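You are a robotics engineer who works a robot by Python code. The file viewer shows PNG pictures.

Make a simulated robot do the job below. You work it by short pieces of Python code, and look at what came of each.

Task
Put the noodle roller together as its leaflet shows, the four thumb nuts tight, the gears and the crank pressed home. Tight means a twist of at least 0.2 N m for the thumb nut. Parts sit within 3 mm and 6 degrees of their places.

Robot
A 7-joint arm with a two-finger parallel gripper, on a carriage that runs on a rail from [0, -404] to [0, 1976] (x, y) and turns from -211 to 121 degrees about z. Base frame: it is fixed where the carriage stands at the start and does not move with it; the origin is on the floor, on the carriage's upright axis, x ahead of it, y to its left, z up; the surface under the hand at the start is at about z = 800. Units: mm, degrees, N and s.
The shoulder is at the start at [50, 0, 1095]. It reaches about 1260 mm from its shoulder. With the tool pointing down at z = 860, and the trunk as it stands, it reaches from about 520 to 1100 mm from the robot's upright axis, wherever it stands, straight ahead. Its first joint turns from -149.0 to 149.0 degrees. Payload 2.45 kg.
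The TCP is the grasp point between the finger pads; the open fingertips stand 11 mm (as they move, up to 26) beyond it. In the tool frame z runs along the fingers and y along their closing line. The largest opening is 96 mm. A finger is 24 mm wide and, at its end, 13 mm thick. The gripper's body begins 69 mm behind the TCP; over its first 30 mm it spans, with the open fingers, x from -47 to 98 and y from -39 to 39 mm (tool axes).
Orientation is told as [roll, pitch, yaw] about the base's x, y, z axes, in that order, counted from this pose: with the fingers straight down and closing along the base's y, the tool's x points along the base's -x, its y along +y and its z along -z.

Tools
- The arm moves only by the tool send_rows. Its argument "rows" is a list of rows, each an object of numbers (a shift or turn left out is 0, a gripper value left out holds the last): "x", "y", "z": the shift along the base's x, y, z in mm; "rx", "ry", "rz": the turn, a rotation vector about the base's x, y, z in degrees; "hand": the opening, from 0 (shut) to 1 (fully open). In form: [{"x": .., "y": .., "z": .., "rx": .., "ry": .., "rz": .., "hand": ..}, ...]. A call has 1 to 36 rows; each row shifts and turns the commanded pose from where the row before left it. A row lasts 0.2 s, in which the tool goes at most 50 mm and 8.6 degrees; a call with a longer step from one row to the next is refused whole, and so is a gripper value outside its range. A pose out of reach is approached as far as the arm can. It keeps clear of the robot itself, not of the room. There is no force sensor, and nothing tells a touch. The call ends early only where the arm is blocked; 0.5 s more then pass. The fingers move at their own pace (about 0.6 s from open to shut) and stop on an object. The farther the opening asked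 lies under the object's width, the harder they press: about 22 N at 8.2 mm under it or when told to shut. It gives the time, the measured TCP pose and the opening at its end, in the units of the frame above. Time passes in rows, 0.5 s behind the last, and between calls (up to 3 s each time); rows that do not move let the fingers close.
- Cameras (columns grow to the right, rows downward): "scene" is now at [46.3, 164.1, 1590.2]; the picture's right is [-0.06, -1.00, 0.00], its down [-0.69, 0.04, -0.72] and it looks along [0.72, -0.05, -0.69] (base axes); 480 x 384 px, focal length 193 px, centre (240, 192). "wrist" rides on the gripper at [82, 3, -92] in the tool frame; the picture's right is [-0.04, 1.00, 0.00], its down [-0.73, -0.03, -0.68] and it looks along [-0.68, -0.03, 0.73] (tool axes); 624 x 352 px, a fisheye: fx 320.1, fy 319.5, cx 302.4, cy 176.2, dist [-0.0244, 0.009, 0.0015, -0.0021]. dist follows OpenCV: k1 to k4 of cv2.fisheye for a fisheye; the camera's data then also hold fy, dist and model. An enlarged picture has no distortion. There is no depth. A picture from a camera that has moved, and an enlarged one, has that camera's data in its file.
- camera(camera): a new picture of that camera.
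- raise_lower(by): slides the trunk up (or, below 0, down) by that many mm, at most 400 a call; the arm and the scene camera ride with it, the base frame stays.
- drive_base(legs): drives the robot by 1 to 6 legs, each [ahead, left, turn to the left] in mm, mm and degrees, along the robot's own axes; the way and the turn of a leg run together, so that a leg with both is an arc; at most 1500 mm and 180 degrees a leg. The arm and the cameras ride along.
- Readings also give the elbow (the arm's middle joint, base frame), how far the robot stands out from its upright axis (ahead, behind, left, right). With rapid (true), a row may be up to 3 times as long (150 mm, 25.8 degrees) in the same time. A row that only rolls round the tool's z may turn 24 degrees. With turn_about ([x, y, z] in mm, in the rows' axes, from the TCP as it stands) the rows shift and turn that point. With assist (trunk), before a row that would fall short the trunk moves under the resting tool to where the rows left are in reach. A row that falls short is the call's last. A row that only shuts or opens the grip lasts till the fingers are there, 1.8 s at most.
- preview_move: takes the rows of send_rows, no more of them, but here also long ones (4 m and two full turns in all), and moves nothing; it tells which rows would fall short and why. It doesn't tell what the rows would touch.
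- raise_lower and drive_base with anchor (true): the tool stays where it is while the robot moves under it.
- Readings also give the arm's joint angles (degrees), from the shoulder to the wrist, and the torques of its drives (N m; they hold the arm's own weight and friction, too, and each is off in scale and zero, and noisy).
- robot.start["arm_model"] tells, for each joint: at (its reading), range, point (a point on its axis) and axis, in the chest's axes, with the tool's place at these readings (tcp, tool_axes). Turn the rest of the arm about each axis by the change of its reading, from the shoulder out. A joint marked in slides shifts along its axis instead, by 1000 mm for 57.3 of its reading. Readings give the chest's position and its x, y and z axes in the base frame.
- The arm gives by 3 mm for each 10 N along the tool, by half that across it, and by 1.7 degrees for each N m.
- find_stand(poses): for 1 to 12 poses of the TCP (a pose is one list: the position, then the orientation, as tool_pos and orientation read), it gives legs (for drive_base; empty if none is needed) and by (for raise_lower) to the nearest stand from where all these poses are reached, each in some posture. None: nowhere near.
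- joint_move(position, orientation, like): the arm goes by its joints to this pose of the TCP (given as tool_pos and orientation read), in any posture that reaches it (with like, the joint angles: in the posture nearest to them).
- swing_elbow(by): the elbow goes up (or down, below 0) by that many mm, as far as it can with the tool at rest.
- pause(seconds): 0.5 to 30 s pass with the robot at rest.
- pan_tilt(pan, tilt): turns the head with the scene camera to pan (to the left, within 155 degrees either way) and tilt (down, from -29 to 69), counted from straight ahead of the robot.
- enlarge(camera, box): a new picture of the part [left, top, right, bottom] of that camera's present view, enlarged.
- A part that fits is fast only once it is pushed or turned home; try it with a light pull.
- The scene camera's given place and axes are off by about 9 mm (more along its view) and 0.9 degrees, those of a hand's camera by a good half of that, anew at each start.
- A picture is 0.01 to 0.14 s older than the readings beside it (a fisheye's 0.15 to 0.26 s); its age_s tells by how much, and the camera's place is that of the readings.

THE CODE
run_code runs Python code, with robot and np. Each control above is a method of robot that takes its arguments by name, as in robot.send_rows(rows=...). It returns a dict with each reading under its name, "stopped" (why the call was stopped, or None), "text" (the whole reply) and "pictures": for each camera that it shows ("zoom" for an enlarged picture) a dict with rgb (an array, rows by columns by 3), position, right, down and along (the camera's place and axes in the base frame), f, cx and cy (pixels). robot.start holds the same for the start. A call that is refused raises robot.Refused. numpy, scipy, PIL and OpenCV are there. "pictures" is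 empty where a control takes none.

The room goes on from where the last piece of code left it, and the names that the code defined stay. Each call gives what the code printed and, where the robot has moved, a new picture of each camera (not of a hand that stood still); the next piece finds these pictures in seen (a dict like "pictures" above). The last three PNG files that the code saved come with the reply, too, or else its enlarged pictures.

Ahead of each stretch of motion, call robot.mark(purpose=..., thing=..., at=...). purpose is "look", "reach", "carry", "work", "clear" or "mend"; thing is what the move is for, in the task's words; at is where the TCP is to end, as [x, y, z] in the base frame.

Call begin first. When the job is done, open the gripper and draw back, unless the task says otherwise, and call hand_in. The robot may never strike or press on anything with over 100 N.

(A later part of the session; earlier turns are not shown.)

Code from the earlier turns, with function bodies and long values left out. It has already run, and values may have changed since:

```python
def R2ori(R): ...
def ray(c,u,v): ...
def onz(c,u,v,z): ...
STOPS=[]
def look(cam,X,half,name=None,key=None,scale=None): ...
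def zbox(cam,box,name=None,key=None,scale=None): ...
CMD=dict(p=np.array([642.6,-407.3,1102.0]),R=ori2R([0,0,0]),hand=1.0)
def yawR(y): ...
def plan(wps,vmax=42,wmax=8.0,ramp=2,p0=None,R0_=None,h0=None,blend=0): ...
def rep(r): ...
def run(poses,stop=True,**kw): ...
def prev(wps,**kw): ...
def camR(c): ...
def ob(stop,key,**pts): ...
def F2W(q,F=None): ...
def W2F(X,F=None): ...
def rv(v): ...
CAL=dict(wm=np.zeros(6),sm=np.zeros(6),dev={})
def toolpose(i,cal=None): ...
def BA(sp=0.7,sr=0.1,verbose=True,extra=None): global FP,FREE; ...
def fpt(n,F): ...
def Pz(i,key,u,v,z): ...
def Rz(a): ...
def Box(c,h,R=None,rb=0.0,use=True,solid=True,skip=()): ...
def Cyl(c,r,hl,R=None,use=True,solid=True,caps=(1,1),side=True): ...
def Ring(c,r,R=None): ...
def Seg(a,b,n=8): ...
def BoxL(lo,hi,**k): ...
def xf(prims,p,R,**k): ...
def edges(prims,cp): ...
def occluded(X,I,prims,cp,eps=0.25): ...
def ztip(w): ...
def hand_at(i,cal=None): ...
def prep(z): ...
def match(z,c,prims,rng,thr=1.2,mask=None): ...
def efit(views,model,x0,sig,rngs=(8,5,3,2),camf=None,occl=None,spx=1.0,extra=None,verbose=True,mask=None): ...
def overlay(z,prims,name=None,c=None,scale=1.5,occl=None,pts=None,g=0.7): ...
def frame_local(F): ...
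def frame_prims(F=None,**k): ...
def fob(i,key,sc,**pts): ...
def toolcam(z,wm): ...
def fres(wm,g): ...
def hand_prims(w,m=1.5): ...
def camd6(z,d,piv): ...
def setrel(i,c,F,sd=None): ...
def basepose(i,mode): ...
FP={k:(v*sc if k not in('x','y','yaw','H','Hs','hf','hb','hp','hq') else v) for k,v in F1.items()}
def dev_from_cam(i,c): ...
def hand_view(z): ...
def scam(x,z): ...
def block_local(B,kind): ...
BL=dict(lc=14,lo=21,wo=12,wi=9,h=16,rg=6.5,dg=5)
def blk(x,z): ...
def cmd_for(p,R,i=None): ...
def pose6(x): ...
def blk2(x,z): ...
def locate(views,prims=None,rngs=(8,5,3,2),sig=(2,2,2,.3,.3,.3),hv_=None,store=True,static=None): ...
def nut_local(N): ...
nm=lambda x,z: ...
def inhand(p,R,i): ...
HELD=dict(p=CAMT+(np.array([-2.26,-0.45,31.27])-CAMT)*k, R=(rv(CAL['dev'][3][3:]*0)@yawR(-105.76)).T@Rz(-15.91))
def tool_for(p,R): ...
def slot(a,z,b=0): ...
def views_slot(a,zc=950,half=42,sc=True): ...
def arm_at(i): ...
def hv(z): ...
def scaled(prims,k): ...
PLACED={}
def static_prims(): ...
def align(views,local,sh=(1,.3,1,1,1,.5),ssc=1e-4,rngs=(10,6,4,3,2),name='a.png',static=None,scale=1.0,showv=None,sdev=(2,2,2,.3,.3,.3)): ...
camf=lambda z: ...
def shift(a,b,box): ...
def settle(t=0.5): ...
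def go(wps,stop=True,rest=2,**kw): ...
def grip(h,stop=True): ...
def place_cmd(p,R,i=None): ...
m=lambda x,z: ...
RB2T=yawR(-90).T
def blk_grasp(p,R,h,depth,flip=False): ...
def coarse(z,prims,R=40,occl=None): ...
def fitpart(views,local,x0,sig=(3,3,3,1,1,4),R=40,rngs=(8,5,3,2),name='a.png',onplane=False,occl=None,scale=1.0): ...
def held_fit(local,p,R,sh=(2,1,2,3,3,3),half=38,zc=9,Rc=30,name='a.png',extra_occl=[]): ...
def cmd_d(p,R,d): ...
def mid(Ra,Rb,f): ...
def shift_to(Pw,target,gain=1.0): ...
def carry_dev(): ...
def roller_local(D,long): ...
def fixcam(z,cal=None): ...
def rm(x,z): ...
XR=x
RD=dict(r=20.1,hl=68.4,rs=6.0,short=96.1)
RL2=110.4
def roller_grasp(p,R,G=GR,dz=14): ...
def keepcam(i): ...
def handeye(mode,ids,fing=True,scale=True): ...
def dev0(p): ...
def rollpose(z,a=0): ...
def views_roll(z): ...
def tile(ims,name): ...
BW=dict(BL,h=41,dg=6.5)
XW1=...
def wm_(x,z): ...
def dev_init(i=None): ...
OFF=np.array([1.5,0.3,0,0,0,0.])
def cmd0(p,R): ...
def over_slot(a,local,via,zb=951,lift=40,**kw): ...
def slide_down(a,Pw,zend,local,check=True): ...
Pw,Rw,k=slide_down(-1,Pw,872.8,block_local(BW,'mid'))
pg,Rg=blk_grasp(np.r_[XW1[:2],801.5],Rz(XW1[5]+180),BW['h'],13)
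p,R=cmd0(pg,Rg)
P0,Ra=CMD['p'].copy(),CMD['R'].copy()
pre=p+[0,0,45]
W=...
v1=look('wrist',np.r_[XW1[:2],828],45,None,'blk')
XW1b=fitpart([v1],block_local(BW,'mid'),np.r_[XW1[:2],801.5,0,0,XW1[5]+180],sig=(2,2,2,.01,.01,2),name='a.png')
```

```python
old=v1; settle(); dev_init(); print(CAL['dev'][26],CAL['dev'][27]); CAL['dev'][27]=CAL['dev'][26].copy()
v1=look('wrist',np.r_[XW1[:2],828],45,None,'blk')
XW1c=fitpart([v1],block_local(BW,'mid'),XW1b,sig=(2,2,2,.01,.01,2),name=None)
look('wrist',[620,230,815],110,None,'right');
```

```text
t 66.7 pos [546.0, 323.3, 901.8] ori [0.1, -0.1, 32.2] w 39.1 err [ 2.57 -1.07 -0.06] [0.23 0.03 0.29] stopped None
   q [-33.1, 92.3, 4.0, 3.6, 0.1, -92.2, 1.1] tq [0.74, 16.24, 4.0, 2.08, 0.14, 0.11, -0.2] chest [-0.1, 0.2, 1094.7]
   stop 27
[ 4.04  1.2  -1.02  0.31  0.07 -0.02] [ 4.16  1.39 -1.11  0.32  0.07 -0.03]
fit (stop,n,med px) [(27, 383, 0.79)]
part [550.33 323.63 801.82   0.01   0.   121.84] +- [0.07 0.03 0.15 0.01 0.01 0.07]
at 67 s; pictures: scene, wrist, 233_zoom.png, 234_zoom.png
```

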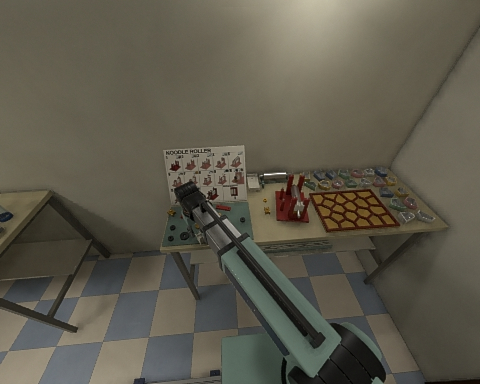

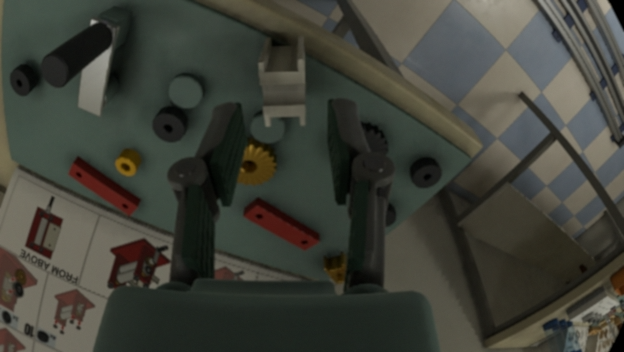

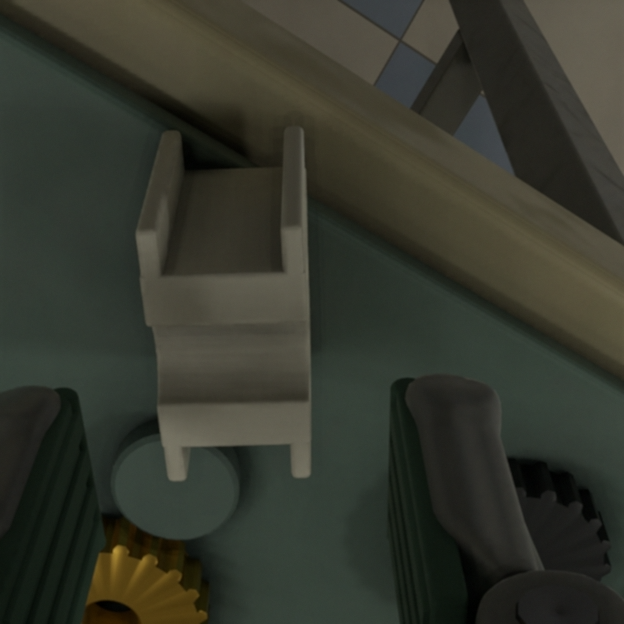

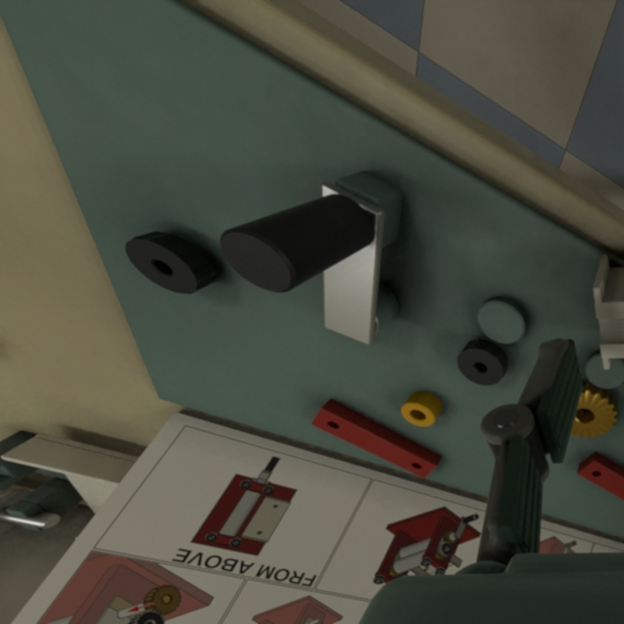

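```python
def go(wps,stop=True,rest=3,**kw):
    P=plan(wps,**kw)
    if stop: P=P+[P[-1]]*rest
    return run(P,stop=stop)
pg,Rg=blk_grasp(*pose6(XW1c),BW['h'],14); p,R=cmd_for(pg,Rg); R=CMD['R']; print(p)
go([(p+[0,0,25],R,None,20),(p,R,None,18)],stop=False); grip(0.14); dev_init()
held_fit(block_local(BW,'mid'),[0,0,42+11.5],RB2T,zc=28,half=42,name='b.png')
HELD['R']=HELD['R']@Rz(180)   # the block is symmetric: place it with the shorter turn
robot.mark(purpose='carry',thing='middle bearing block 2',at=[797,-176,925])
Pw,Rw,k=over_slot(1,block_local(BW,'mid'),[(610,200,-45,.3),(740,-30,0,.8)],lift=70,ssc=0.005)
```

```text
[546.3  322.42 856.34]
t 67.9 pos [548.7, 321.8, 856.1] ori [0.1, -0.1, 32.2] w 39.1 err [ 2.4  -0.62 -0.24] [0.23 0.03 0.29] stopped None
   q [-32.7, 87.9, 4.0, 3.6, 0.1, -87.8, 0.6] tq [2.05, 16.11, -0.47, 0.09, 0.09, 0.11, -0.12] chest [-0.1, 0.2, 1094.7]
t 68.9 pos [548.7, 321.8, 856.1] ori [0.1, -0.1, 32.2] w 24.2 err [ 2.4  -0.62 -0.24] [0.23 0.03 0.29] stopped None
   q [-32.7, 87.9, 4.0, 3.6, 0.1, -87.7, 0.7] tq [1.44, 15.47, 0.59, -0.69, 0.24, -0.06, -0.03] chest [-0.1, 0.2, 1094.7]
   stop 28
fit (stop,n,med px) [(28, 322, 0.57)]
in hand [ 0.16 -0.39 52.39] turn [-0.22  0.13  0.11] +- [0.07 0.05 0.1  0.07 0.11 0.06]
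t 73.6 pos [796.3, -178.0, 1005.3] ori [-0.3, 0.2, 80.0] w 24.2 err [ 1.83 -0.28  0.01] [-0.24  0.04  0.17] stopped None
   q [13.4, 99.4, 9.3, 8.9, -0.2, -99.2, -93.4] tq [2.17, 22.46, 8.2, 6.02, 0.09, 0.01, -0.11] chest [-0.1, 0.2, 1094.7]
   stop 29 cam in tool [ 81.87   3.62 -91.53] [-0.6796, -0.0264, 0.7332]
fit (stop,n,med px) [(29, 644, 0.71), (29, 1258, 0.44), (29, 509, 0.56)]
dev [ 0.93  0.07 -2.34 -0.3   0.14 -0.06] [0.05 0.06 0.09 0.03 0.02 0.02] 
held d [-0.12 -0.07  0.01  0.19 -0.35  0.12] [0.07 0.05 0.1  0.07 0.1  0.06] scale 0.9926 0.0011 scn [-0.02 -0.01 -0.  ]
in hand [ 0.65 -0.38 51.27] | in frame [ 81.88  -2.26 951.69] rot [-0.05 -0.18  0.04]
at 74 s; pictures: scene, wrist, b.png, a.png
```

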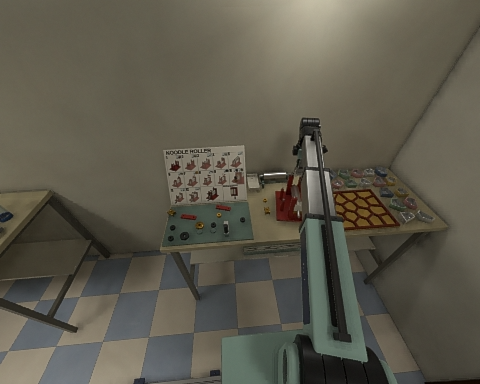

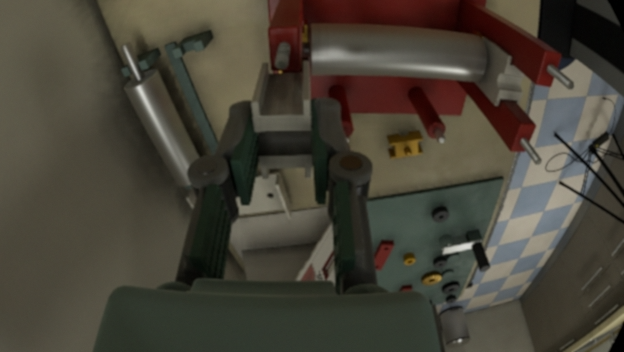

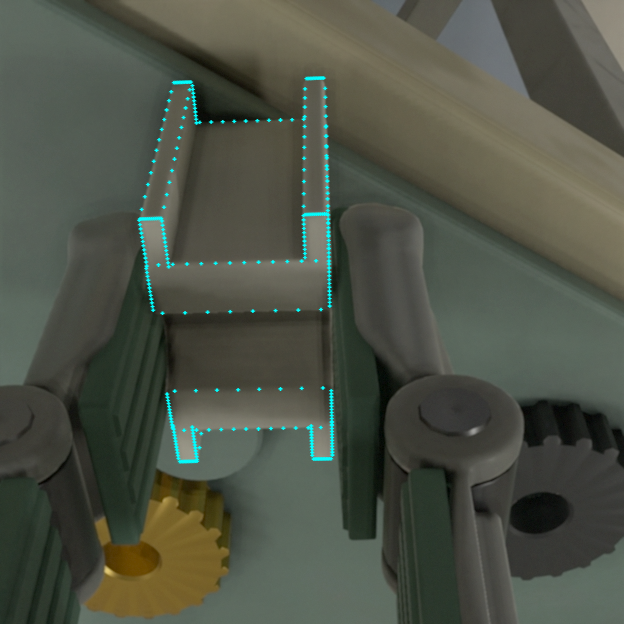

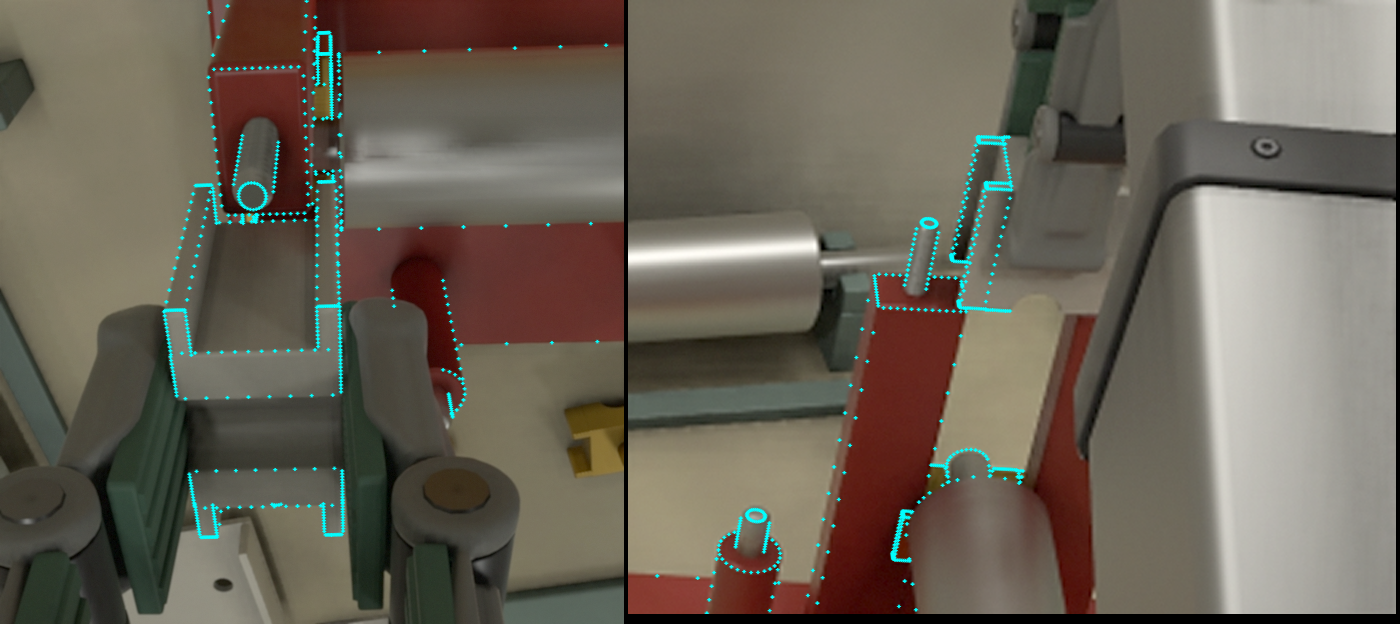

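```python
Pw=Pw+Rz(FP['yaw'])@np.array([0,0.2,0])
Pw,Rw,k=slide_down(1,Pw,872.8,scaled(block_local(BW,'mid'),0.995))
look('wrist',[960,-120,826],110,None,'roll2');
```

```text
t 76.7 pos [797.4, -176.9, 927.0] ori [-0.3, 0.1, 80.0] w 24.2 err [ 2.01 -1.1   0.6 ] [-0.15  0.02  0.17] stopped None
   q [13.3, 93.6, 9.0, 8.7, -0.1, -93.4, -93.2] tq [0.98, 21.91, 4.25, 2.86, 0.27, -0.02, 0.03] chest [-0.1, 0.2, 1094.7]
   stop 30 cam in tool [ 80.76   4.   -90.68] [-0.6778, -0.0259, 0.7347]
fit (stop,n,med px) [(30, 392, 0.64), (30, 1124, 0.49), (30, 427, 0.48)]
dev [ 1.34  0.27 -2.26 -0.53  0.12 -0.07] [0.02 0.07 0.1  0.03 0.03 0.03] 
held d [-0.45  0.28  0.82  0.08  0.31 -0.65] [0.09 0.08 0.13 0.11 0.2  0.09] scale 1.0 0.0001 scn [ 0.01 -0.01 -0.02]
in hand [ 0.2  -0.1  52.09] | in frame [ 82.57   0.32 872.06] rot [-0.59 -0.32  0.69]
at 77 s; pictures: scene, wrist, a.png
```

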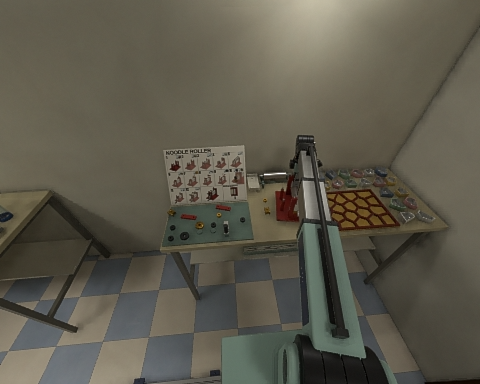

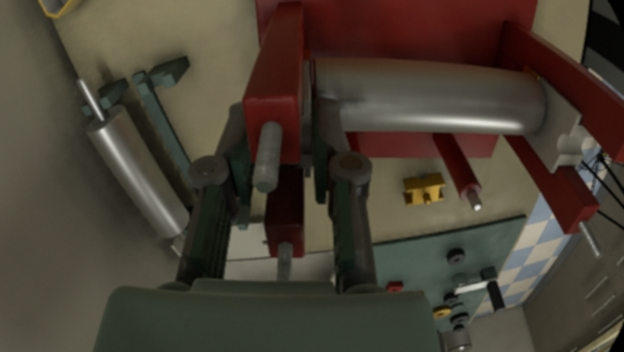

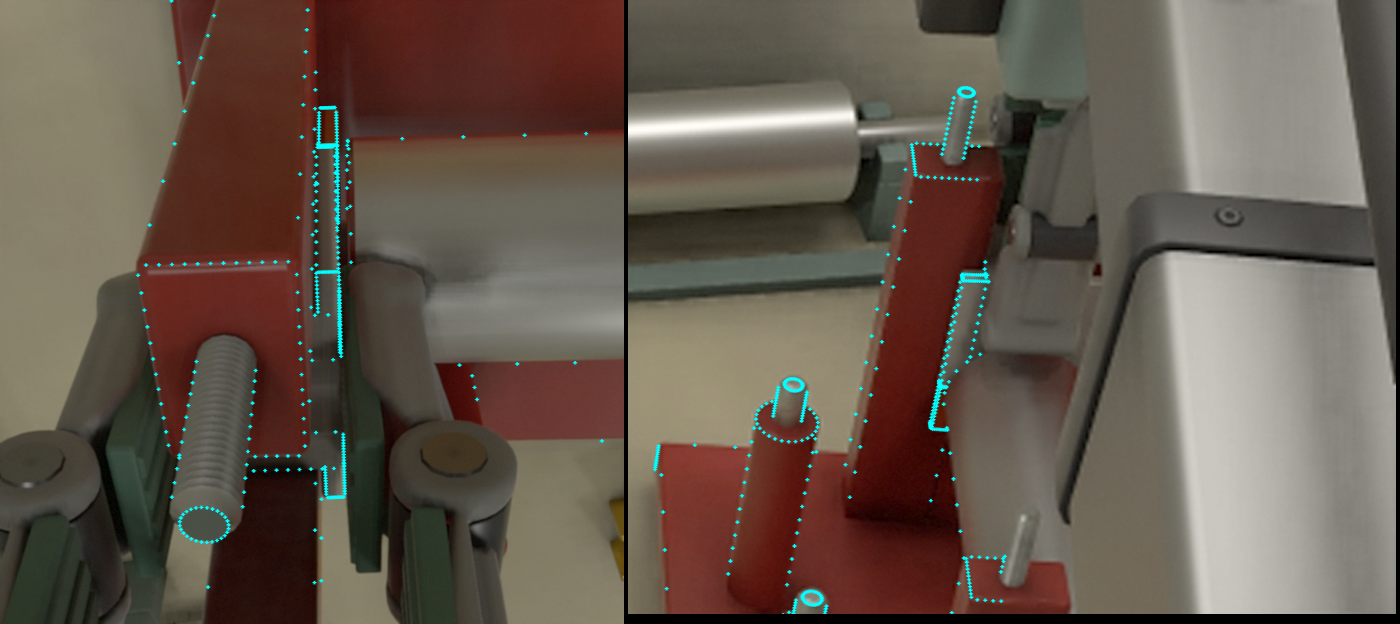

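```python
PLACED['midF']=xf(block_local(BW,'mid'),*slot(1,872.4))
z=zbox('scene',[80,225,180,305],'a.png','floor',1.5)
z2=STOPS[-1]['pics']['roll2']; overlay(z2,xf(roller_local(RD,RL2),XR[4:7],Rz(XR[7])),'b.png',occl=hv(z2),scale=1.2,pts=np.array([[x,y,794] for x in(994,1010) for y in(-250,-200,-150,-100,-50,0)]));
```

```text
at 77 s; pictures: a.png, b.png
```

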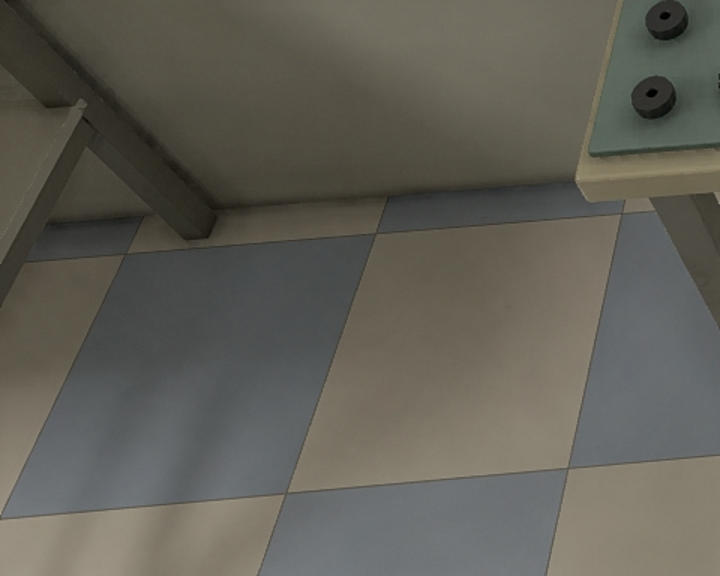

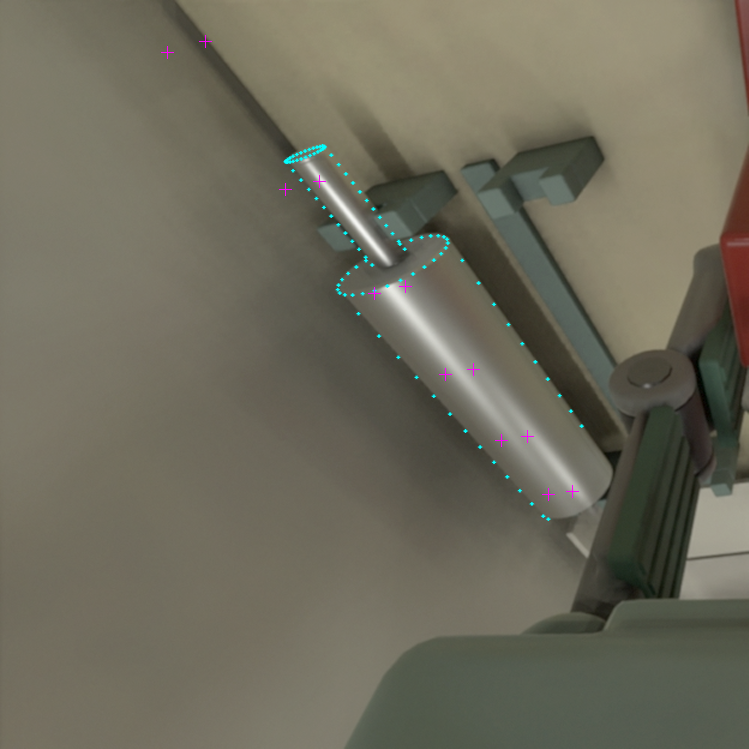

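```python
c=fixcam(z)
for u,v in [(50,224),(145,216),(388,196),(570,181),(126,254),(376,233),(622,213),(287,493),(569,468)]: print(onz(c,u/1.5,v/1.5,0))
for u,v in [(590,156),(583,193),(700,193)]: print('table',onz(c,u/1.5,v/1.5,794))
# room corner seen from two hand views
z3=fixcam(STOPS[3]['pics']['frame']); z4=fixcam(STOPS[4]['pics']['frame'])
w7=dict(STOPS[7]['wrist'],stop=7,cam='wrist'); 
for cc,pts in [(z3,[(510/2,780/2),(745/2,1240/2)]),(z4,[(310/1.1,255/1.1),(548/1.1,682/1.1)])]:
    for u,v in pts:
        o,d=ray(cc,u,v); print(o,d,d[0]/d[1])
```

```text
[1000.08 1498.57    0.  ]
[1000.34 1383.92    0.  ]
[1000.35 1087.03    0.  ]
[1000.38  861.48    0.  ]
[ 950.17 1385.04    0.  ]
[ 950.34 1086.14    0.  ]
[949.6  786.87   0.  ]
[ 650.11 1085.87   -0.  ]
[649.14 786.6    0.  ]
table [537.1  508.24 794.  ]
table [510.96 507.19 794.  ]
table [504.17 433.45 794.  ]
[ 600.31  194.01 1016.47] [ 0.34 -0.93 -0.17] -0.3668036124814509
[ 600.31  194.01 1016.47] [ 0.34 -0.94  0.07] -0.36695416695664473
[606.79 197.53 931.32] [ 0.34 -0.94 -0.08] -0.364972085148904
[606.79 197.53 931.32] [ 0.33 -0.91  0.24] -0.3576732340631947
at 77 s; pictures: none, as the robot has not moved
```

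```python
robot.mark(purpose='clear',thing='middle bearing block 2',at=[797,-176,1010])
grip(38/96,stop=False)
G2=rv([-15,0,0])@yawR(0)
pg,Rg=roller_grasp(XR[4:7],Rz(90),G2,16); p,R=cmd0(pg,Rg); print(p,R2ori(R))
robot.mark(purpose='reach',thing='upper roller',at=[float(v) for v in p])
P0,Ra=CMD['p'].copy(),CMD['R'].copy(); pre=p-R[:,2]*45
W=[(P0+[0,0,82],Ra,None,30),(P0+[60,25,85],mid(Ra,R,.4),45/96),(pre-R[:,2]*45+[-8,0,0],R),(pre,R,None,20)]
prev(W); go(W); dev_init()
v1=look('wrist',XR[4:7]+[0,25,0],85,None,'r'); v2=look('wrist',XR[4:7]+[0,-30,0],95,None,'r2'); v3=look('wrist',F2W([60,20,880]),100,None,'w2')
xr=fitpart([v1,v2],roller_local(RD,RL2),np.r_[XR[4:7],0,0,90],sig=(2,2,2,.01,.3,.5),R=20,name='a.png',occl=lambda z:hv(z)+frame_prims(use=False))
```

```text
t 77.3 pos [797.3, -176.8, 927.0] ori [-0.3, 0.1, 79.9] w 38.4 err [ 1.91 -1.    0.6 ] [-0.15  0.02  0.07] stopped None
   q [13.3, 93.6, 9.0, 8.7, -0.1, -93.4, -93.2] tq [0.74, 22.11, 4.04, 2.04, 0.09, -0.05, -0.1] chest [-0.1, 0.2, 1094.7]
[ 954.05 -108.97  843.58] [-15.06   0.09  90.22]
12 every row is in reach
t 80.4 pos [943.4, -109.7, 887.7] ori [-15.0, 0.1, 90.4] w 44.5 err [ 1.04 -0.76  0.67] [-0.01  0.06  0.18] stopped None
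   q [7.5, 90.1, 11.2, 10.9, 2.1, -75.2, -98.1] tq [1.26, 24.63, 1.56, -0.13, 0.18, 0.33, 0.07] chest [-0.1, 0.2, 1094.7]
   stop 31 cam in tool [ 81.97   3.01 -91.04] [-0.6804, -0.0278, 0.7323]
fit (stop,n,med px) [(31, 55, 0.29), (31, 93, 0.27)]
part [ 959.4  -106.92  827.13   -0.      0.     89.7 ] +- [0.09 0.16 0.23 0.01 0.3  0.05]
at 80 s; pictures: scene, wrist, a.png
```

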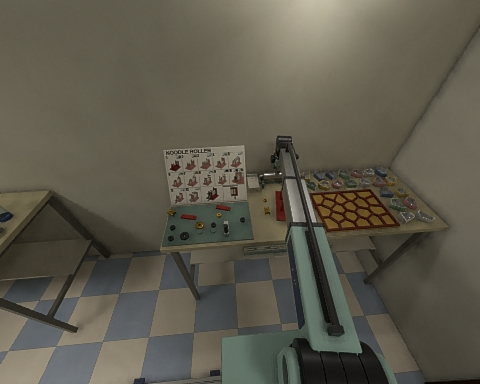

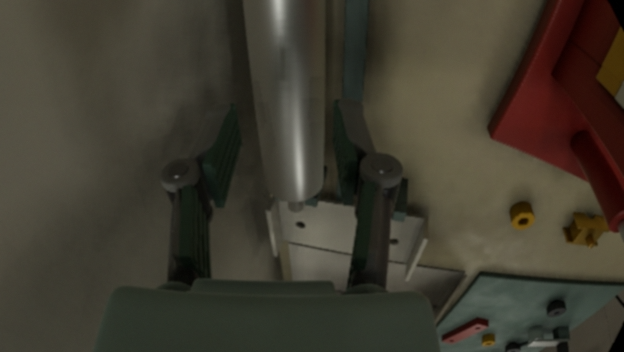

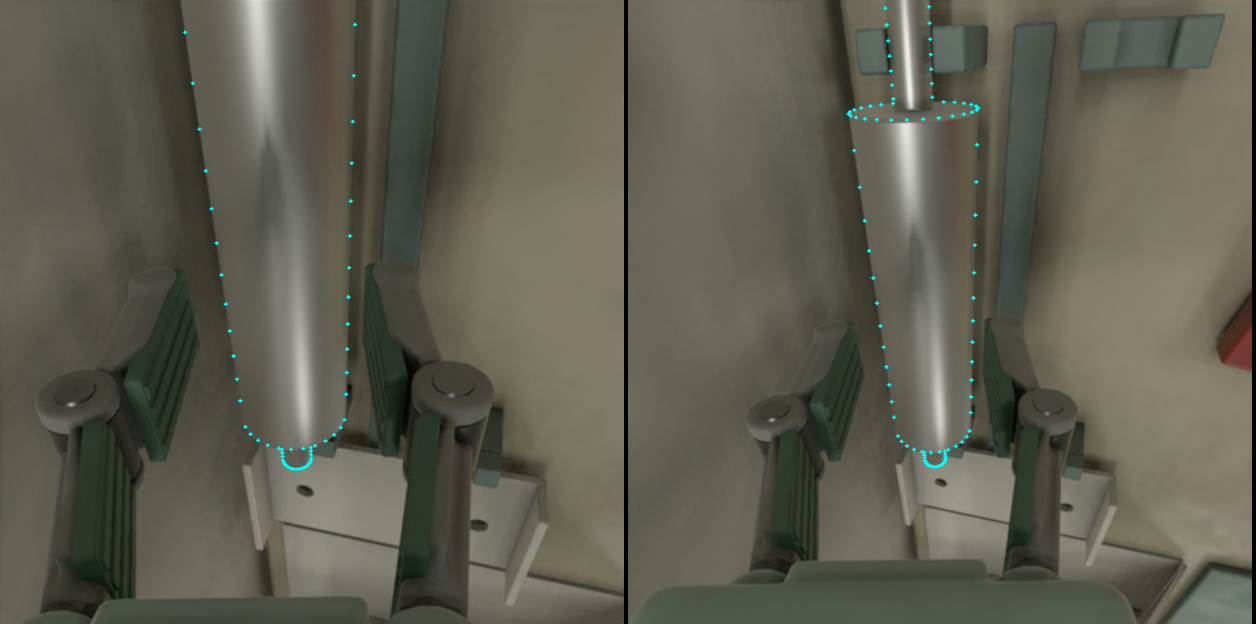

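```python
look('wrist',[930,30,805],75,None,'tray')
pg,Rg=roller_grasp(xr[:3],Rz(xr[5]),G2,16); p,R=cmd_for(pg+[-0.4,0,0],Rg); R=CMD['R']; print(p)
go([(p-R[:,2]*28,R,None,15),(p,R,None,12)],stop=False)
r=grip(0.28); i=len(STOPS)-1; CAL['dev'][i]=CAL['dev'][i-1].copy()
assert 36<r['gripper_width']<42
pt,Rt=toolpose(i); HELD['p'],HELD['R']=Rt.T@(xr[:3]-pt),yawR(0).T; print(HELD['p'],R2ori(Rt))
p,R=cmd0(*tool_for(*rollpose(985))); print(p,R2ori(R))
robot.mark(purpose='carry',thing='upper roller',at=[float(v) for v in p-[0,0,71]])
P0,Ra=CMD['p'].copy(),CMD['R'].copy()
W=[(P0+[0,0,20],Ra,None,12),(P0+[-30,0,125],Ra),([880,-118,1025],mid(Ra,R,0.15)),(p+[25,5,28],mid(Ra,R,0.9)),(p+[0,0,18],R),(p-[0,0,20],R,None,16)]
go(W); dev_init(); V=views_roll(965)
Pw,Rw,k=align(V,roller_local(RD,RL2),sh=(1.5,.3,1.5,.3,2,.5),rngs=(16,10,6,3,2))
```

```text
[ 953.37 -108.97  844.21]
t 82.0 pos [955.6, -109.6, 843.0] ori [-14.9, 0.1, 90.4] w 44.5 err [ 2.23 -0.63 -1.21] [-0.01  0.16  0.18] stopped None
   q [7.4, 87.2, 11.5, 11.2, 2.1, -72.4, -98.1] tq [1.2, 24.94, -0.8, 0.42, 0.07, 0.42, -0.1] chest [-0.1, 0.2, 1094.7]
t 83.0 pos [955.6, -109.6, 843.0] ori [-15.0, 0.1, 90.4] w 39.2 err [ 2.23 -0.63 -1.21] [-0.01  0.06  0.18] stopped None
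   q [7.4, 87.2, 11.5, 11.2, 2.1, -72.4, -98.1] tq [1.2, 25.35, -0.77, -0.67, 0.11, 0.26, 0.0] chest [-0.1, 0.2, 1094.7]
   stop 32
[-1.94 -0.43 16.11] [-14.9   -0.09  90.15]
[ 712.11 -162.4  1002.91] [ -0.08  -0.08 -10.28]
t 88.1 pos [715.2, -164.1, 984.2] ori [-0.2, -0.2, -10.1] w 39.2 err [ 3.09 -1.7   1.29] [-0.14 -0.1   0.18] stopped None
   q [13.8, 98.8, 6.8, 6.5, -0.2, -98.5, -3.7] tq [1.61, 22.02, 7.9, 6.18, 0.05, 0.09, -0.02] chest [0.3, 0.1, 1094.7]
   stop 33 cam in tool [ 83.94   2.85 -92.2 ] [-0.6784, -0.0248, 0.7343]
fit (stop,n,med px) [(33, 253, 0.38), (33, 835, 0.42), (33, 846, 0.42)]
dev [ 2.78  1.19 -1.48 -0.08 -0.02  0.09] [0.02 0.04 0.06 0.03 0.03 0.01] 
held d [ 0.16 -0.03 -1.09  0.    0.7   0.39] [0.14 0.06 0.22 0.3  0.16 0.05] scale 1.0 0.0001 scn [ 0.06 -0.05 -0.07]
in hand [-1.78 -0.45 15.02] | in frame [  0.96  -0.35 966.41] rot [-0.15  0.59 -0.09]
at 88 s; pictures: scene, wrist, a.png
```

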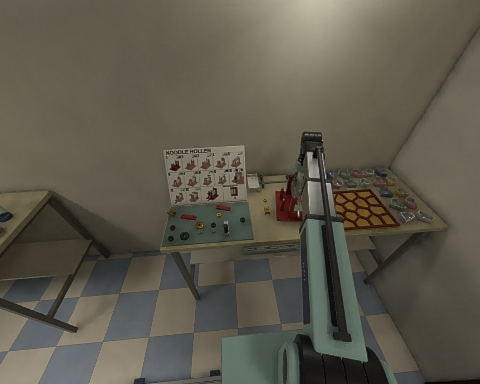

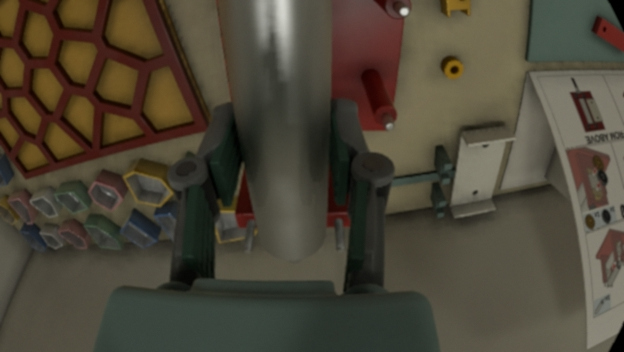

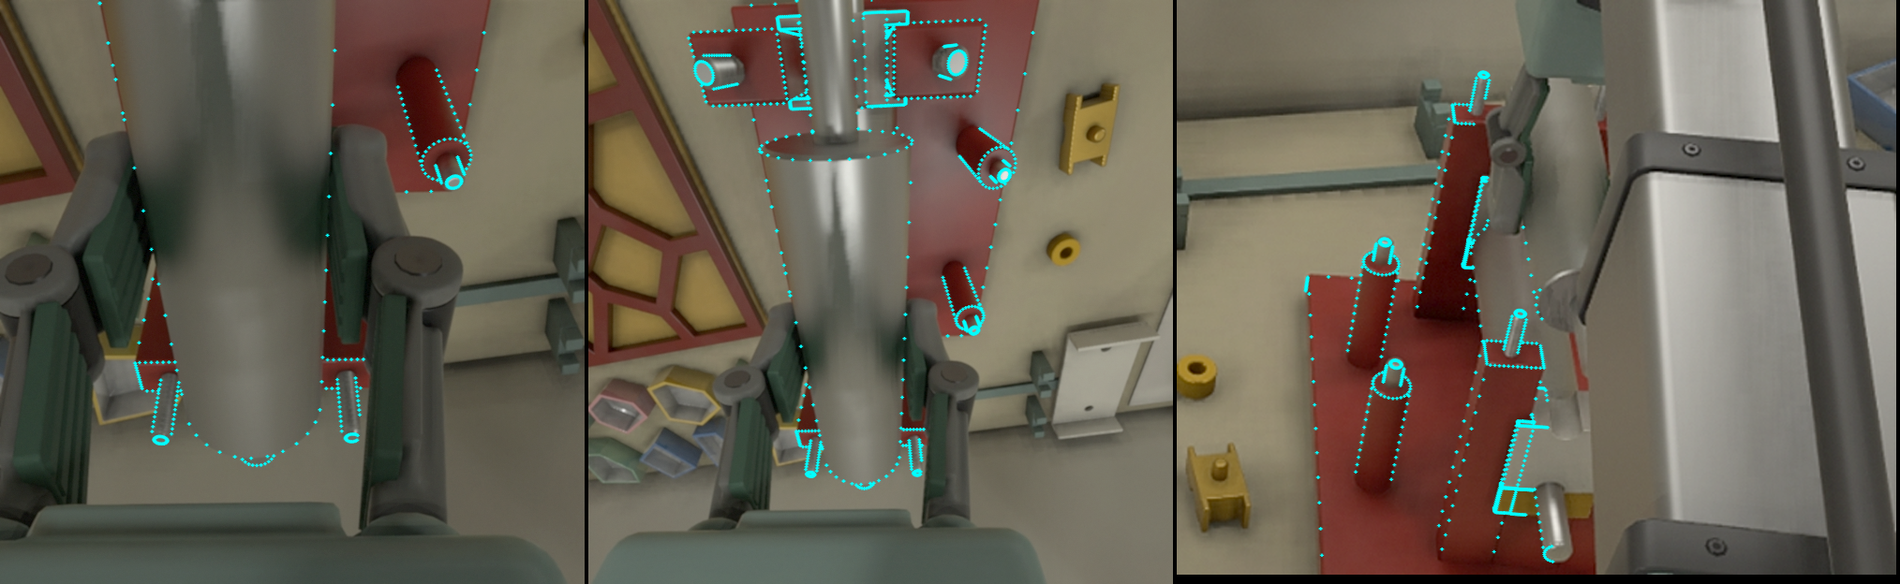

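```python
t=F2W([0.1,0,0])[:2]; f=lambda z: shift_to(Pw,np.r_[t,z])
go([(f(958),CMD['R'],None,8),(f(938),CMD['R'],None,12),(f(922),CMD['R'],None,7),(f(913.6),CMD['R'],None,4)]); carry_dev()
V=[look('wrist',F2W([50,0,915]),60,None,'w1'),look('wrist',F2W([-25,0,905]),75,None,'w2'),look('scene',F2W([0,0,900]),120,None,'s1')]
Pw,Rw,k=align(V,roller_local(RD,RL2),sh=(1,.3,1,.3,1,.5),rngs=(10,6,3,2))
look('wrist',[740,-12,808],65,None,'parts'); look('wrist',[930,30,805],75,None,'tray');
```

```text
t 90.8 pos [712.8, -162.9, 930.7] ori [-0.2, -0.1, -10.1] w 39.2 err [ 1.47 -1.    0.6 ] [-0.12 -0.    0.18] stopped None
   q [13.7, 94.5, 6.6, 6.3, -0.2, -94.3, -3.7] tq [0.66, 18.42, 5.24, 4.4, 0.15, 0.08, 0.05] chest [-0.2, 0.2, 1094.7]
   stop 34 cam in tool [ 82.32   3.68 -92.06] [-0.6796, -0.0272, 0.733]
fit (stop,n,med px) [(34, 168, 0.47), (34, 495, 0.53), (34, 590, 0.43)]
dev [ 1.82  1.21 -0.34  0.22  0.59  0.06] [0.03 0.03 0.08 0.04 0.04 0.02] 
held d [-0.37 -0.05  0.62  0.   -0.28  0.  ] [0.16 0.05 0.23 0.3  0.16 0.05] scale 1.0 0.0001 scn [-0.   -0.02 -0.  ]
in hand [-2.15 -0.5  15.64] | in frame [ -0.65  -0.16 914.1 ] rot [ 0.03  0.97 -0.12]
at 91 s; pictures: scene, wrist, a.png
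```

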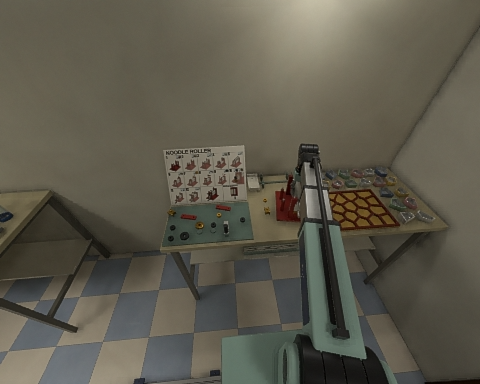

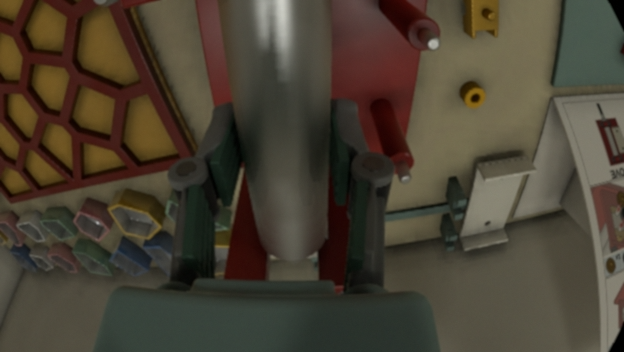

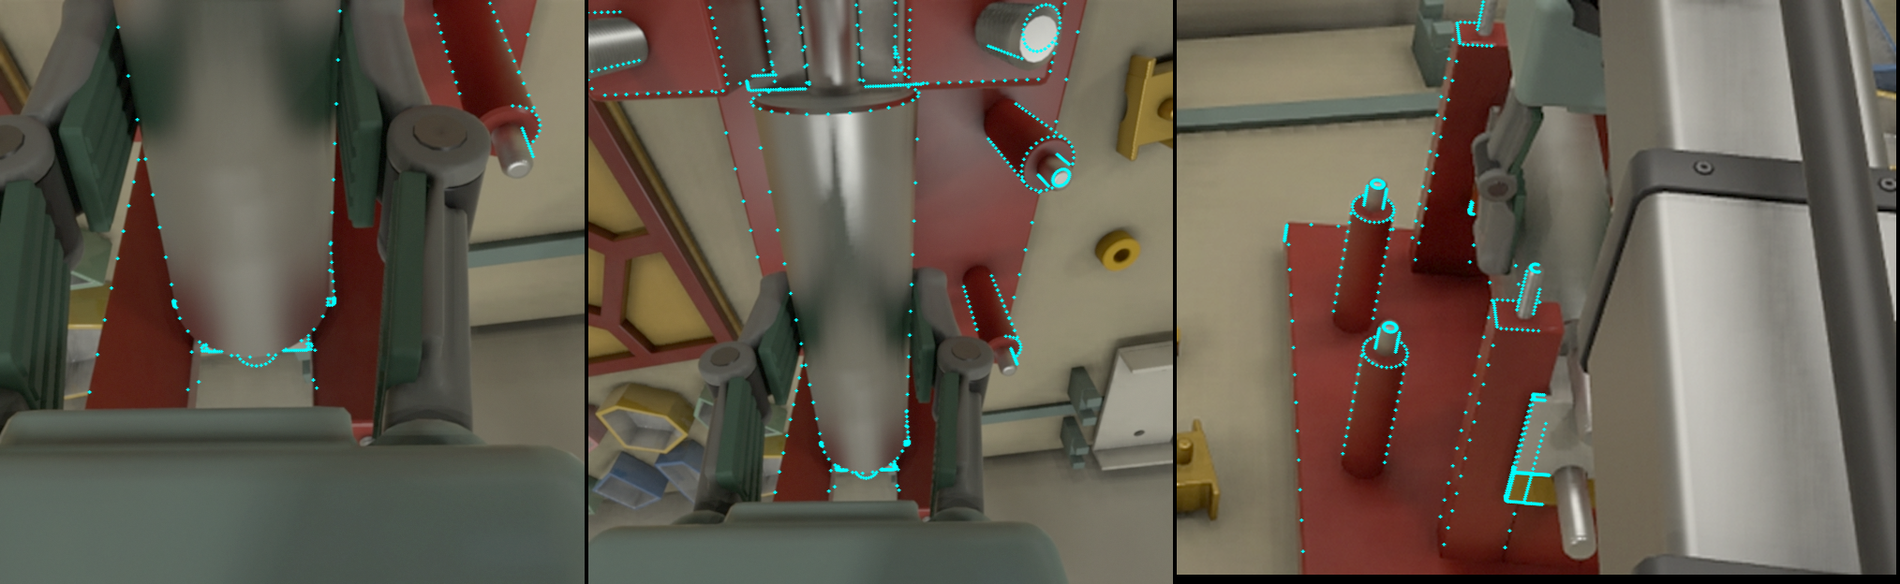

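```python
robot.mark(purpose='clear',thing='upper roller',at=[713,-163,1000])
grip(50/96,stop=False)
PLACED['roll2']=xf(roller_local(RD,RL2),*rollpose(913.8,-0.3))
BT=dict(BL,h=15,hp=9,rp=4,dg=6.5)
vs=[STOPS[18]['pics']['parts'],STOPS[34]['pics']['parts'],STOPS[0]['pics']['s_frame'],STOPS[10]['pics']['w2']]
def tm(x,z): return xf(block_local(dict(BT,h=x[4],hp=x[5],rp=x[6]),'top'),x[:3],Rz(x[3]))
x0=np.array([696.5,-14,794,88,15,9,4])
oc=lambda z:hv(z)+frame_prims(use=False)
x,sd=efit(vs,tm,x0,[3,3,2,4,2,2,.5],rngs=(16,10,6,4,2),occl=oc); print(x,sd); XT2=x
def bush_local(D): return [Cyl([0,0,D['h']/2],D['r'],D['h']/2,caps=(0.5,1)),Ring([0,0,D['h']],D['rh'])]
bm=lambda x,z: xf(bush_local(dict(h=x[3],r=x[4],rh=x[5])),x[:3],np.eye(3))
y,sd=efit(vs,bm,[775,-16.5,794,14,10,4.5],[3,3,2,2,1,1],rngs=(16,10,6,4,2),occl=oc); print(y,sd); XB2=y
tile([overlay(z,tm(x,z)+bm(y,z),occl=oc(z),scale=1 if z['cam']=='wrist' else 1.5) for z in vs[:3]],'a.png')
```

```text
t 91.5 pos [712.9, -162.2, 930.2] ori [-0.2, -0.1, -10.0] w 49.4 err [ 1.57 -0.3   0.1 ] [-0.12 -0.    0.28] stopped None
   q [13.7, 94.3, 6.6, 6.3, -0.2, -94.2, -3.7] tq [0.1, 18.27, 5.35, 3.68, 0.22, 0.07, -0.16] chest [-0.1, 0.2, 1094.7]
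fit (stop,n,med px) [(18, 428, 0.88), (34, 260, 0.64), (0, 448, 0.43), (10, 331, 0.55)]
[697.51 -12.3  793.88  91.11  16.96   2.63   4.74] [0.03 0.03 0.1  0.08 0.11 0.18 0.05]
fit (stop,n,med px) [(18, 93, 0.95), (34, 93, 0.5), (0, 94, 0.28), (10, 70, 0.32)]
[775.14 -15.02 794.73  12.91  10.34   4.45] [0.09 0.07 0.47 0.47 0.06 0.07]
at 92 s; pictures: scene, wrist, a.png
```

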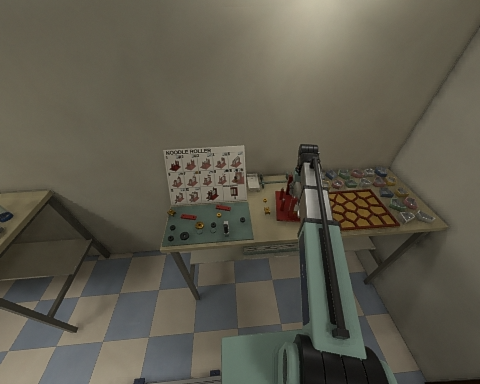

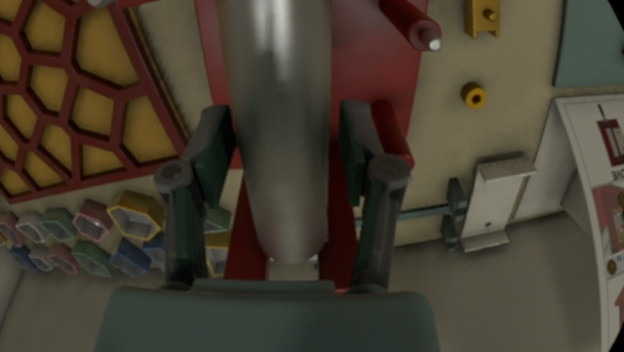

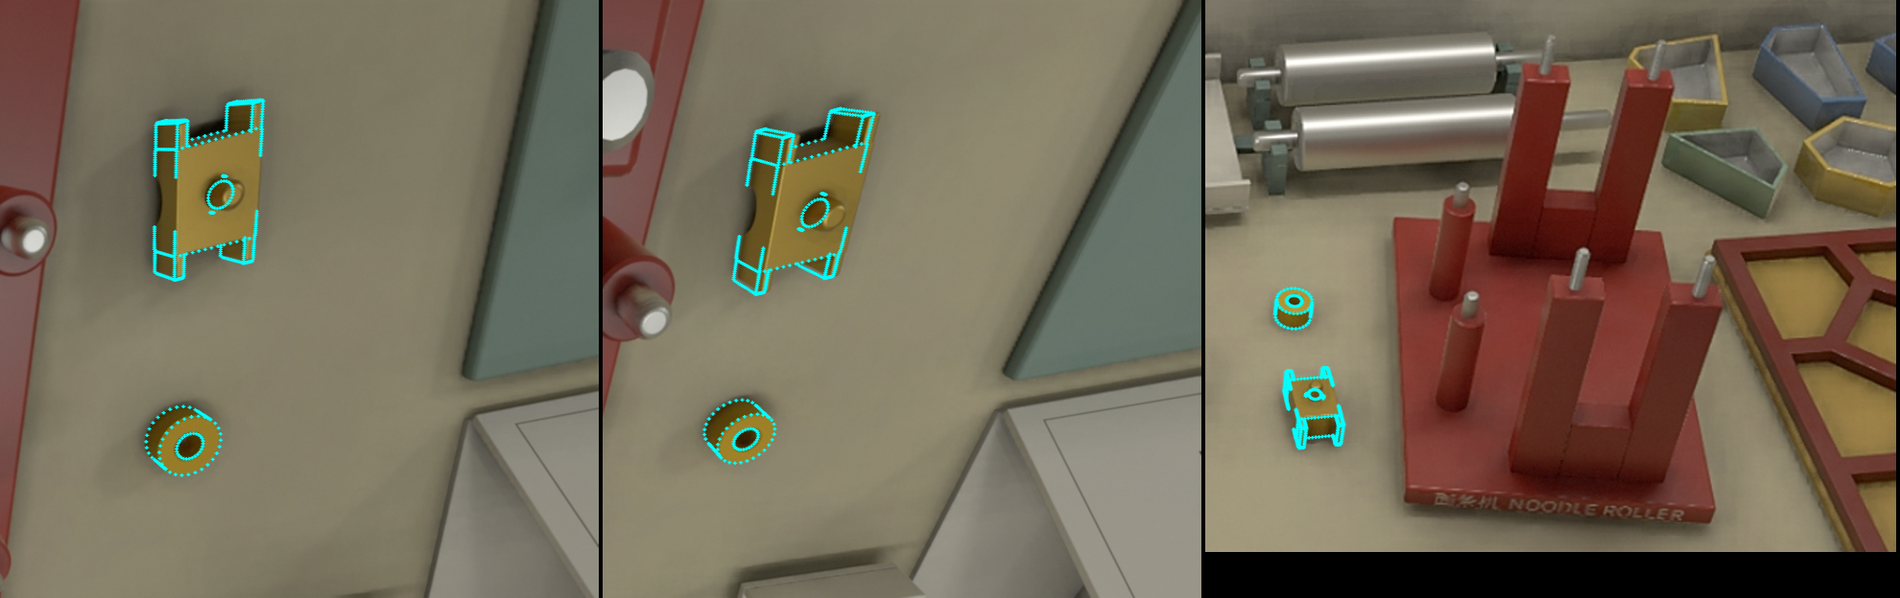

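```python
BT.update(h=17.4,hp=9,rp=4)
pg,Rg=blk_grasp(np.r_[XT2[:2],794],Rz(XT2[3]),BT['h'],8); p,R=cmd0(pg,Rg); print(p,R2ori(R))
robot.mark(purpose='reach',thing='top bearing block 1',at=[float(v) for v in p])
P0,Ra=CMD['p'].copy(),CMD['R'].copy(); pre=p+[0,0,42]
W=[(P0+[0,0,38],Ra,None,25),(P0+[-3,40,55],mid(Ra,R,.2),40/96),(np.r_[pre[:2]+[2,-15],945],R),(pre+[0,0,20],R),(pre,R,None,20)]
go(W); dev_init()
v1=look('wrist',np.r_[XT2[:2],808],36,None,'blk'); v2=look('wrist',np.r_[XB2[:2],802],25,None,'bush')
x=fitpart([v1],block_local(BT,'top'),np.r_[XT2[:2],794,0,0,XT2[3]],sig=(2,2,2,.01,.01,2),name=None)
x,sd=efit([v1],tm,np.r_[x[:3],x[5],17.4,9,4],[1,1,1,1,1,1.5,.5],rngs=(12,8,5,3,2),occl=hv); print(x,sd); XT2b=x
tile([overlay(v1,tm(x,0),occl=hv(v1),scale=1),overlay(v2,bm(XB2,0),occl=hv(v2),scale=1)],'a.png')
```

```text
[695.37 -14.3  830.45] [-0.09 -0.06  1.33]
t 94.2 pos [699.4, -15.8, 871.5] ori [0.0, -0.3, 1.4] w 39.6 err [ 4.03 -1.5  -0.95] [ 0.1  -0.24  0.07] stopped None
   q [1.2, 89.4, 5.5, 5.3, -0.1, -89.2, -2.7] tq [0.68, 17.87, 1.28, -0.09, 0.12, -0.23, -0.05] chest [-0.1, 0.2, 1094.7]
   stop 35 cam in tool [ 82.72   4.93 -93.23] [-0.6777, -0.0286, 0.7349]
fit (stop,n,med px) [(35, 361, 0.74)]
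part [698.82 -13.82 794.71   0.     0.    90.82] +- [0.06 0.02 0.13 0.01 0.01 0.05]
fit (stop,n,med px) [(35, 368, 0.71)]
[698.95 -13.84 794.33  90.87  17.57  10.44   4.01] [0.1  0.02 0.28 0.05 0.14 0.11 0.03]
at 94 s; pictures: scene, wrist, a.png
```

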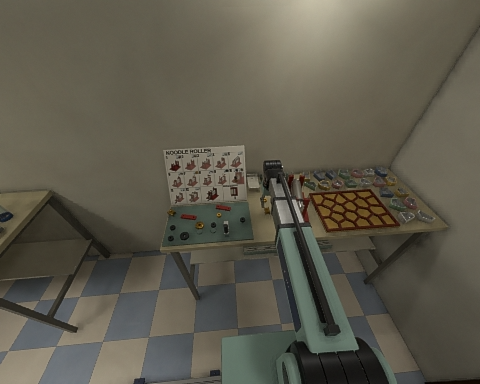

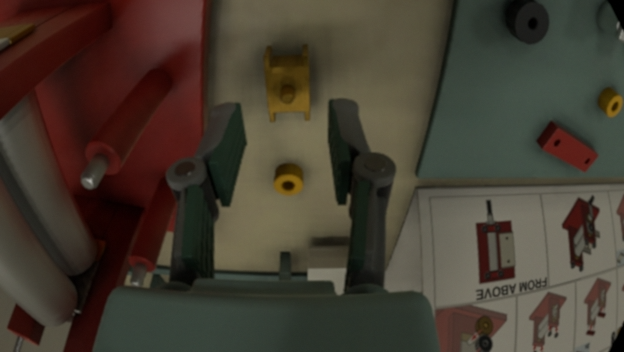

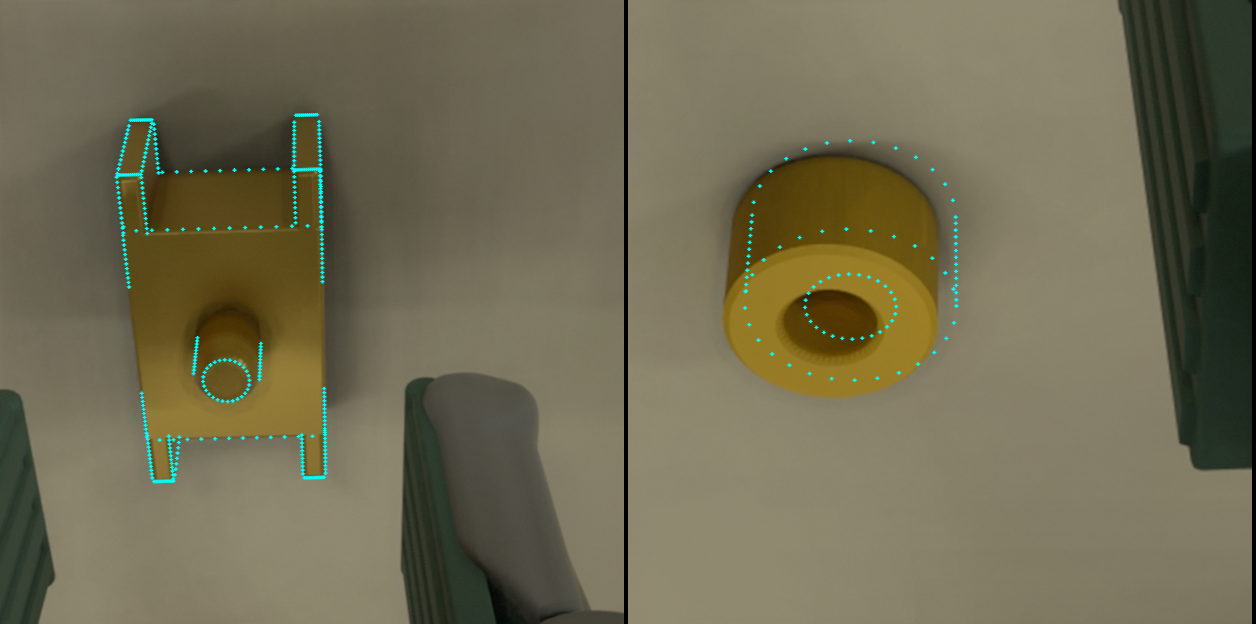

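```python
BT.update(h=17.5,hp=10.4,rp=4.0)
pg,Rg=blk_grasp(XT2b[:3],Rz(XT2b[3]),BT['h'],8); p,R=cmd_for(pg,Rg); R=CMD['R']; print(p)
go([(p+[0,0,22],R,None,18),(p,R,None,15)],stop=False); grip(0.14); dev_init()
held_fit(block_local(BT,'top'),[0,0,17.5+17.5],RB2T,zc=14,half=38,name='b.png')
HELD['R']=HELD['R']@Rz(180) if abs(R2ori(tool_for(*slot(1,950))[1])[2]-1)>90 else HELD['R']
print(R2ori(tool_for(*slot(1,950))[1]))
robot.mark(purpose='carry',thing='top bearing block 1',at=[797,-176,961])
Pw,Rw,k=over_slot(1,block_local(BT,'top'),[(735,-45,-12,.5)],lift=95,ssc=0.005)
```

```text
[694.64 -14.87 831.24]
t 95.5 pos [697.5, -16.1, 831.0] ori [0.0, -0.3, 1.4] w 39.6 err [ 2.86 -1.23 -0.24] [ 0.1  -0.24  0.07] stopped None
   q [1.4, 85.8, 5.5, 5.3, -0.1, -85.6, -2.8] tq [0.97, 17.9, -0.12, -1.57, 0.04, 0.09, -0.05] chest [-0.1, 0.2, 1094.7]
t 96.4 pos [697.5, -16.1, 831.0] ori [0.0, -0.3, 1.4] w 24.1 err [ 2.86 -1.23 -0.24] [ 0.1  -0.24  0.07] stopped None
   q [1.4, 85.8, 5.5, 5.3, -0.1, -85.6, -2.8] tq [1.51, 17.67, -1.04, -2.05, 0.12, 0.0, 0.09] chest [-0.1, 0.2, 1094.7]
   stop 36
fit (stop,n,med px) [(36, 366, 0.52)]
in hand [-0.89 -0.54 34.45] turn [0.04 0.2  0.24] +- [0.07 0.04 0.1  0.12 0.14 0.06]
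[ 0.04 -0.2  79.74]
t 100.5 pos [798.6, -178.2, 987.1] ori [0.0, 0.1, 80.2] w 24.1 err [ 4.22  0.61 -0.26] [-0.21  0.07  0.24] stopped None
   q [13.5, 98.0, 9.2, 8.9, -0.1, -98.1, -93.6] tq [1.97, 22.6, 6.87, 4.88, -0.03, 0.03, -0.03] chest [0.0, 0.2, 1094.7]
   stop 37 cam in tool [ 83.13   5.05 -90.56] [-0.6785, -0.0278, 0.7341]
fit (stop,n,med px) [(37, 812, 0.57), (37, 1346, 0.47), (37, 552, 0.66)]
dev [ 1.83  0.97 -1.98 -0.41  0.02 -0.03] [0.04 0.06 0.08 0.03 0.02 0.02] 
held d [-0.19  0.01  0.14  0.15 -0.19 -0.1 ] [0.08 0.04 0.11 0.11 0.15 0.07] scale 0.994 0.0011 scn [-0.07  0.02  0.03]
in hand [-0.58 -0.46 33.79] | in frame [ 82.65  -0.98 951.59] rot [-0.3  -0.28  0.29]
at 101 s; pictures: scene, wrist, b.png, a.png
```

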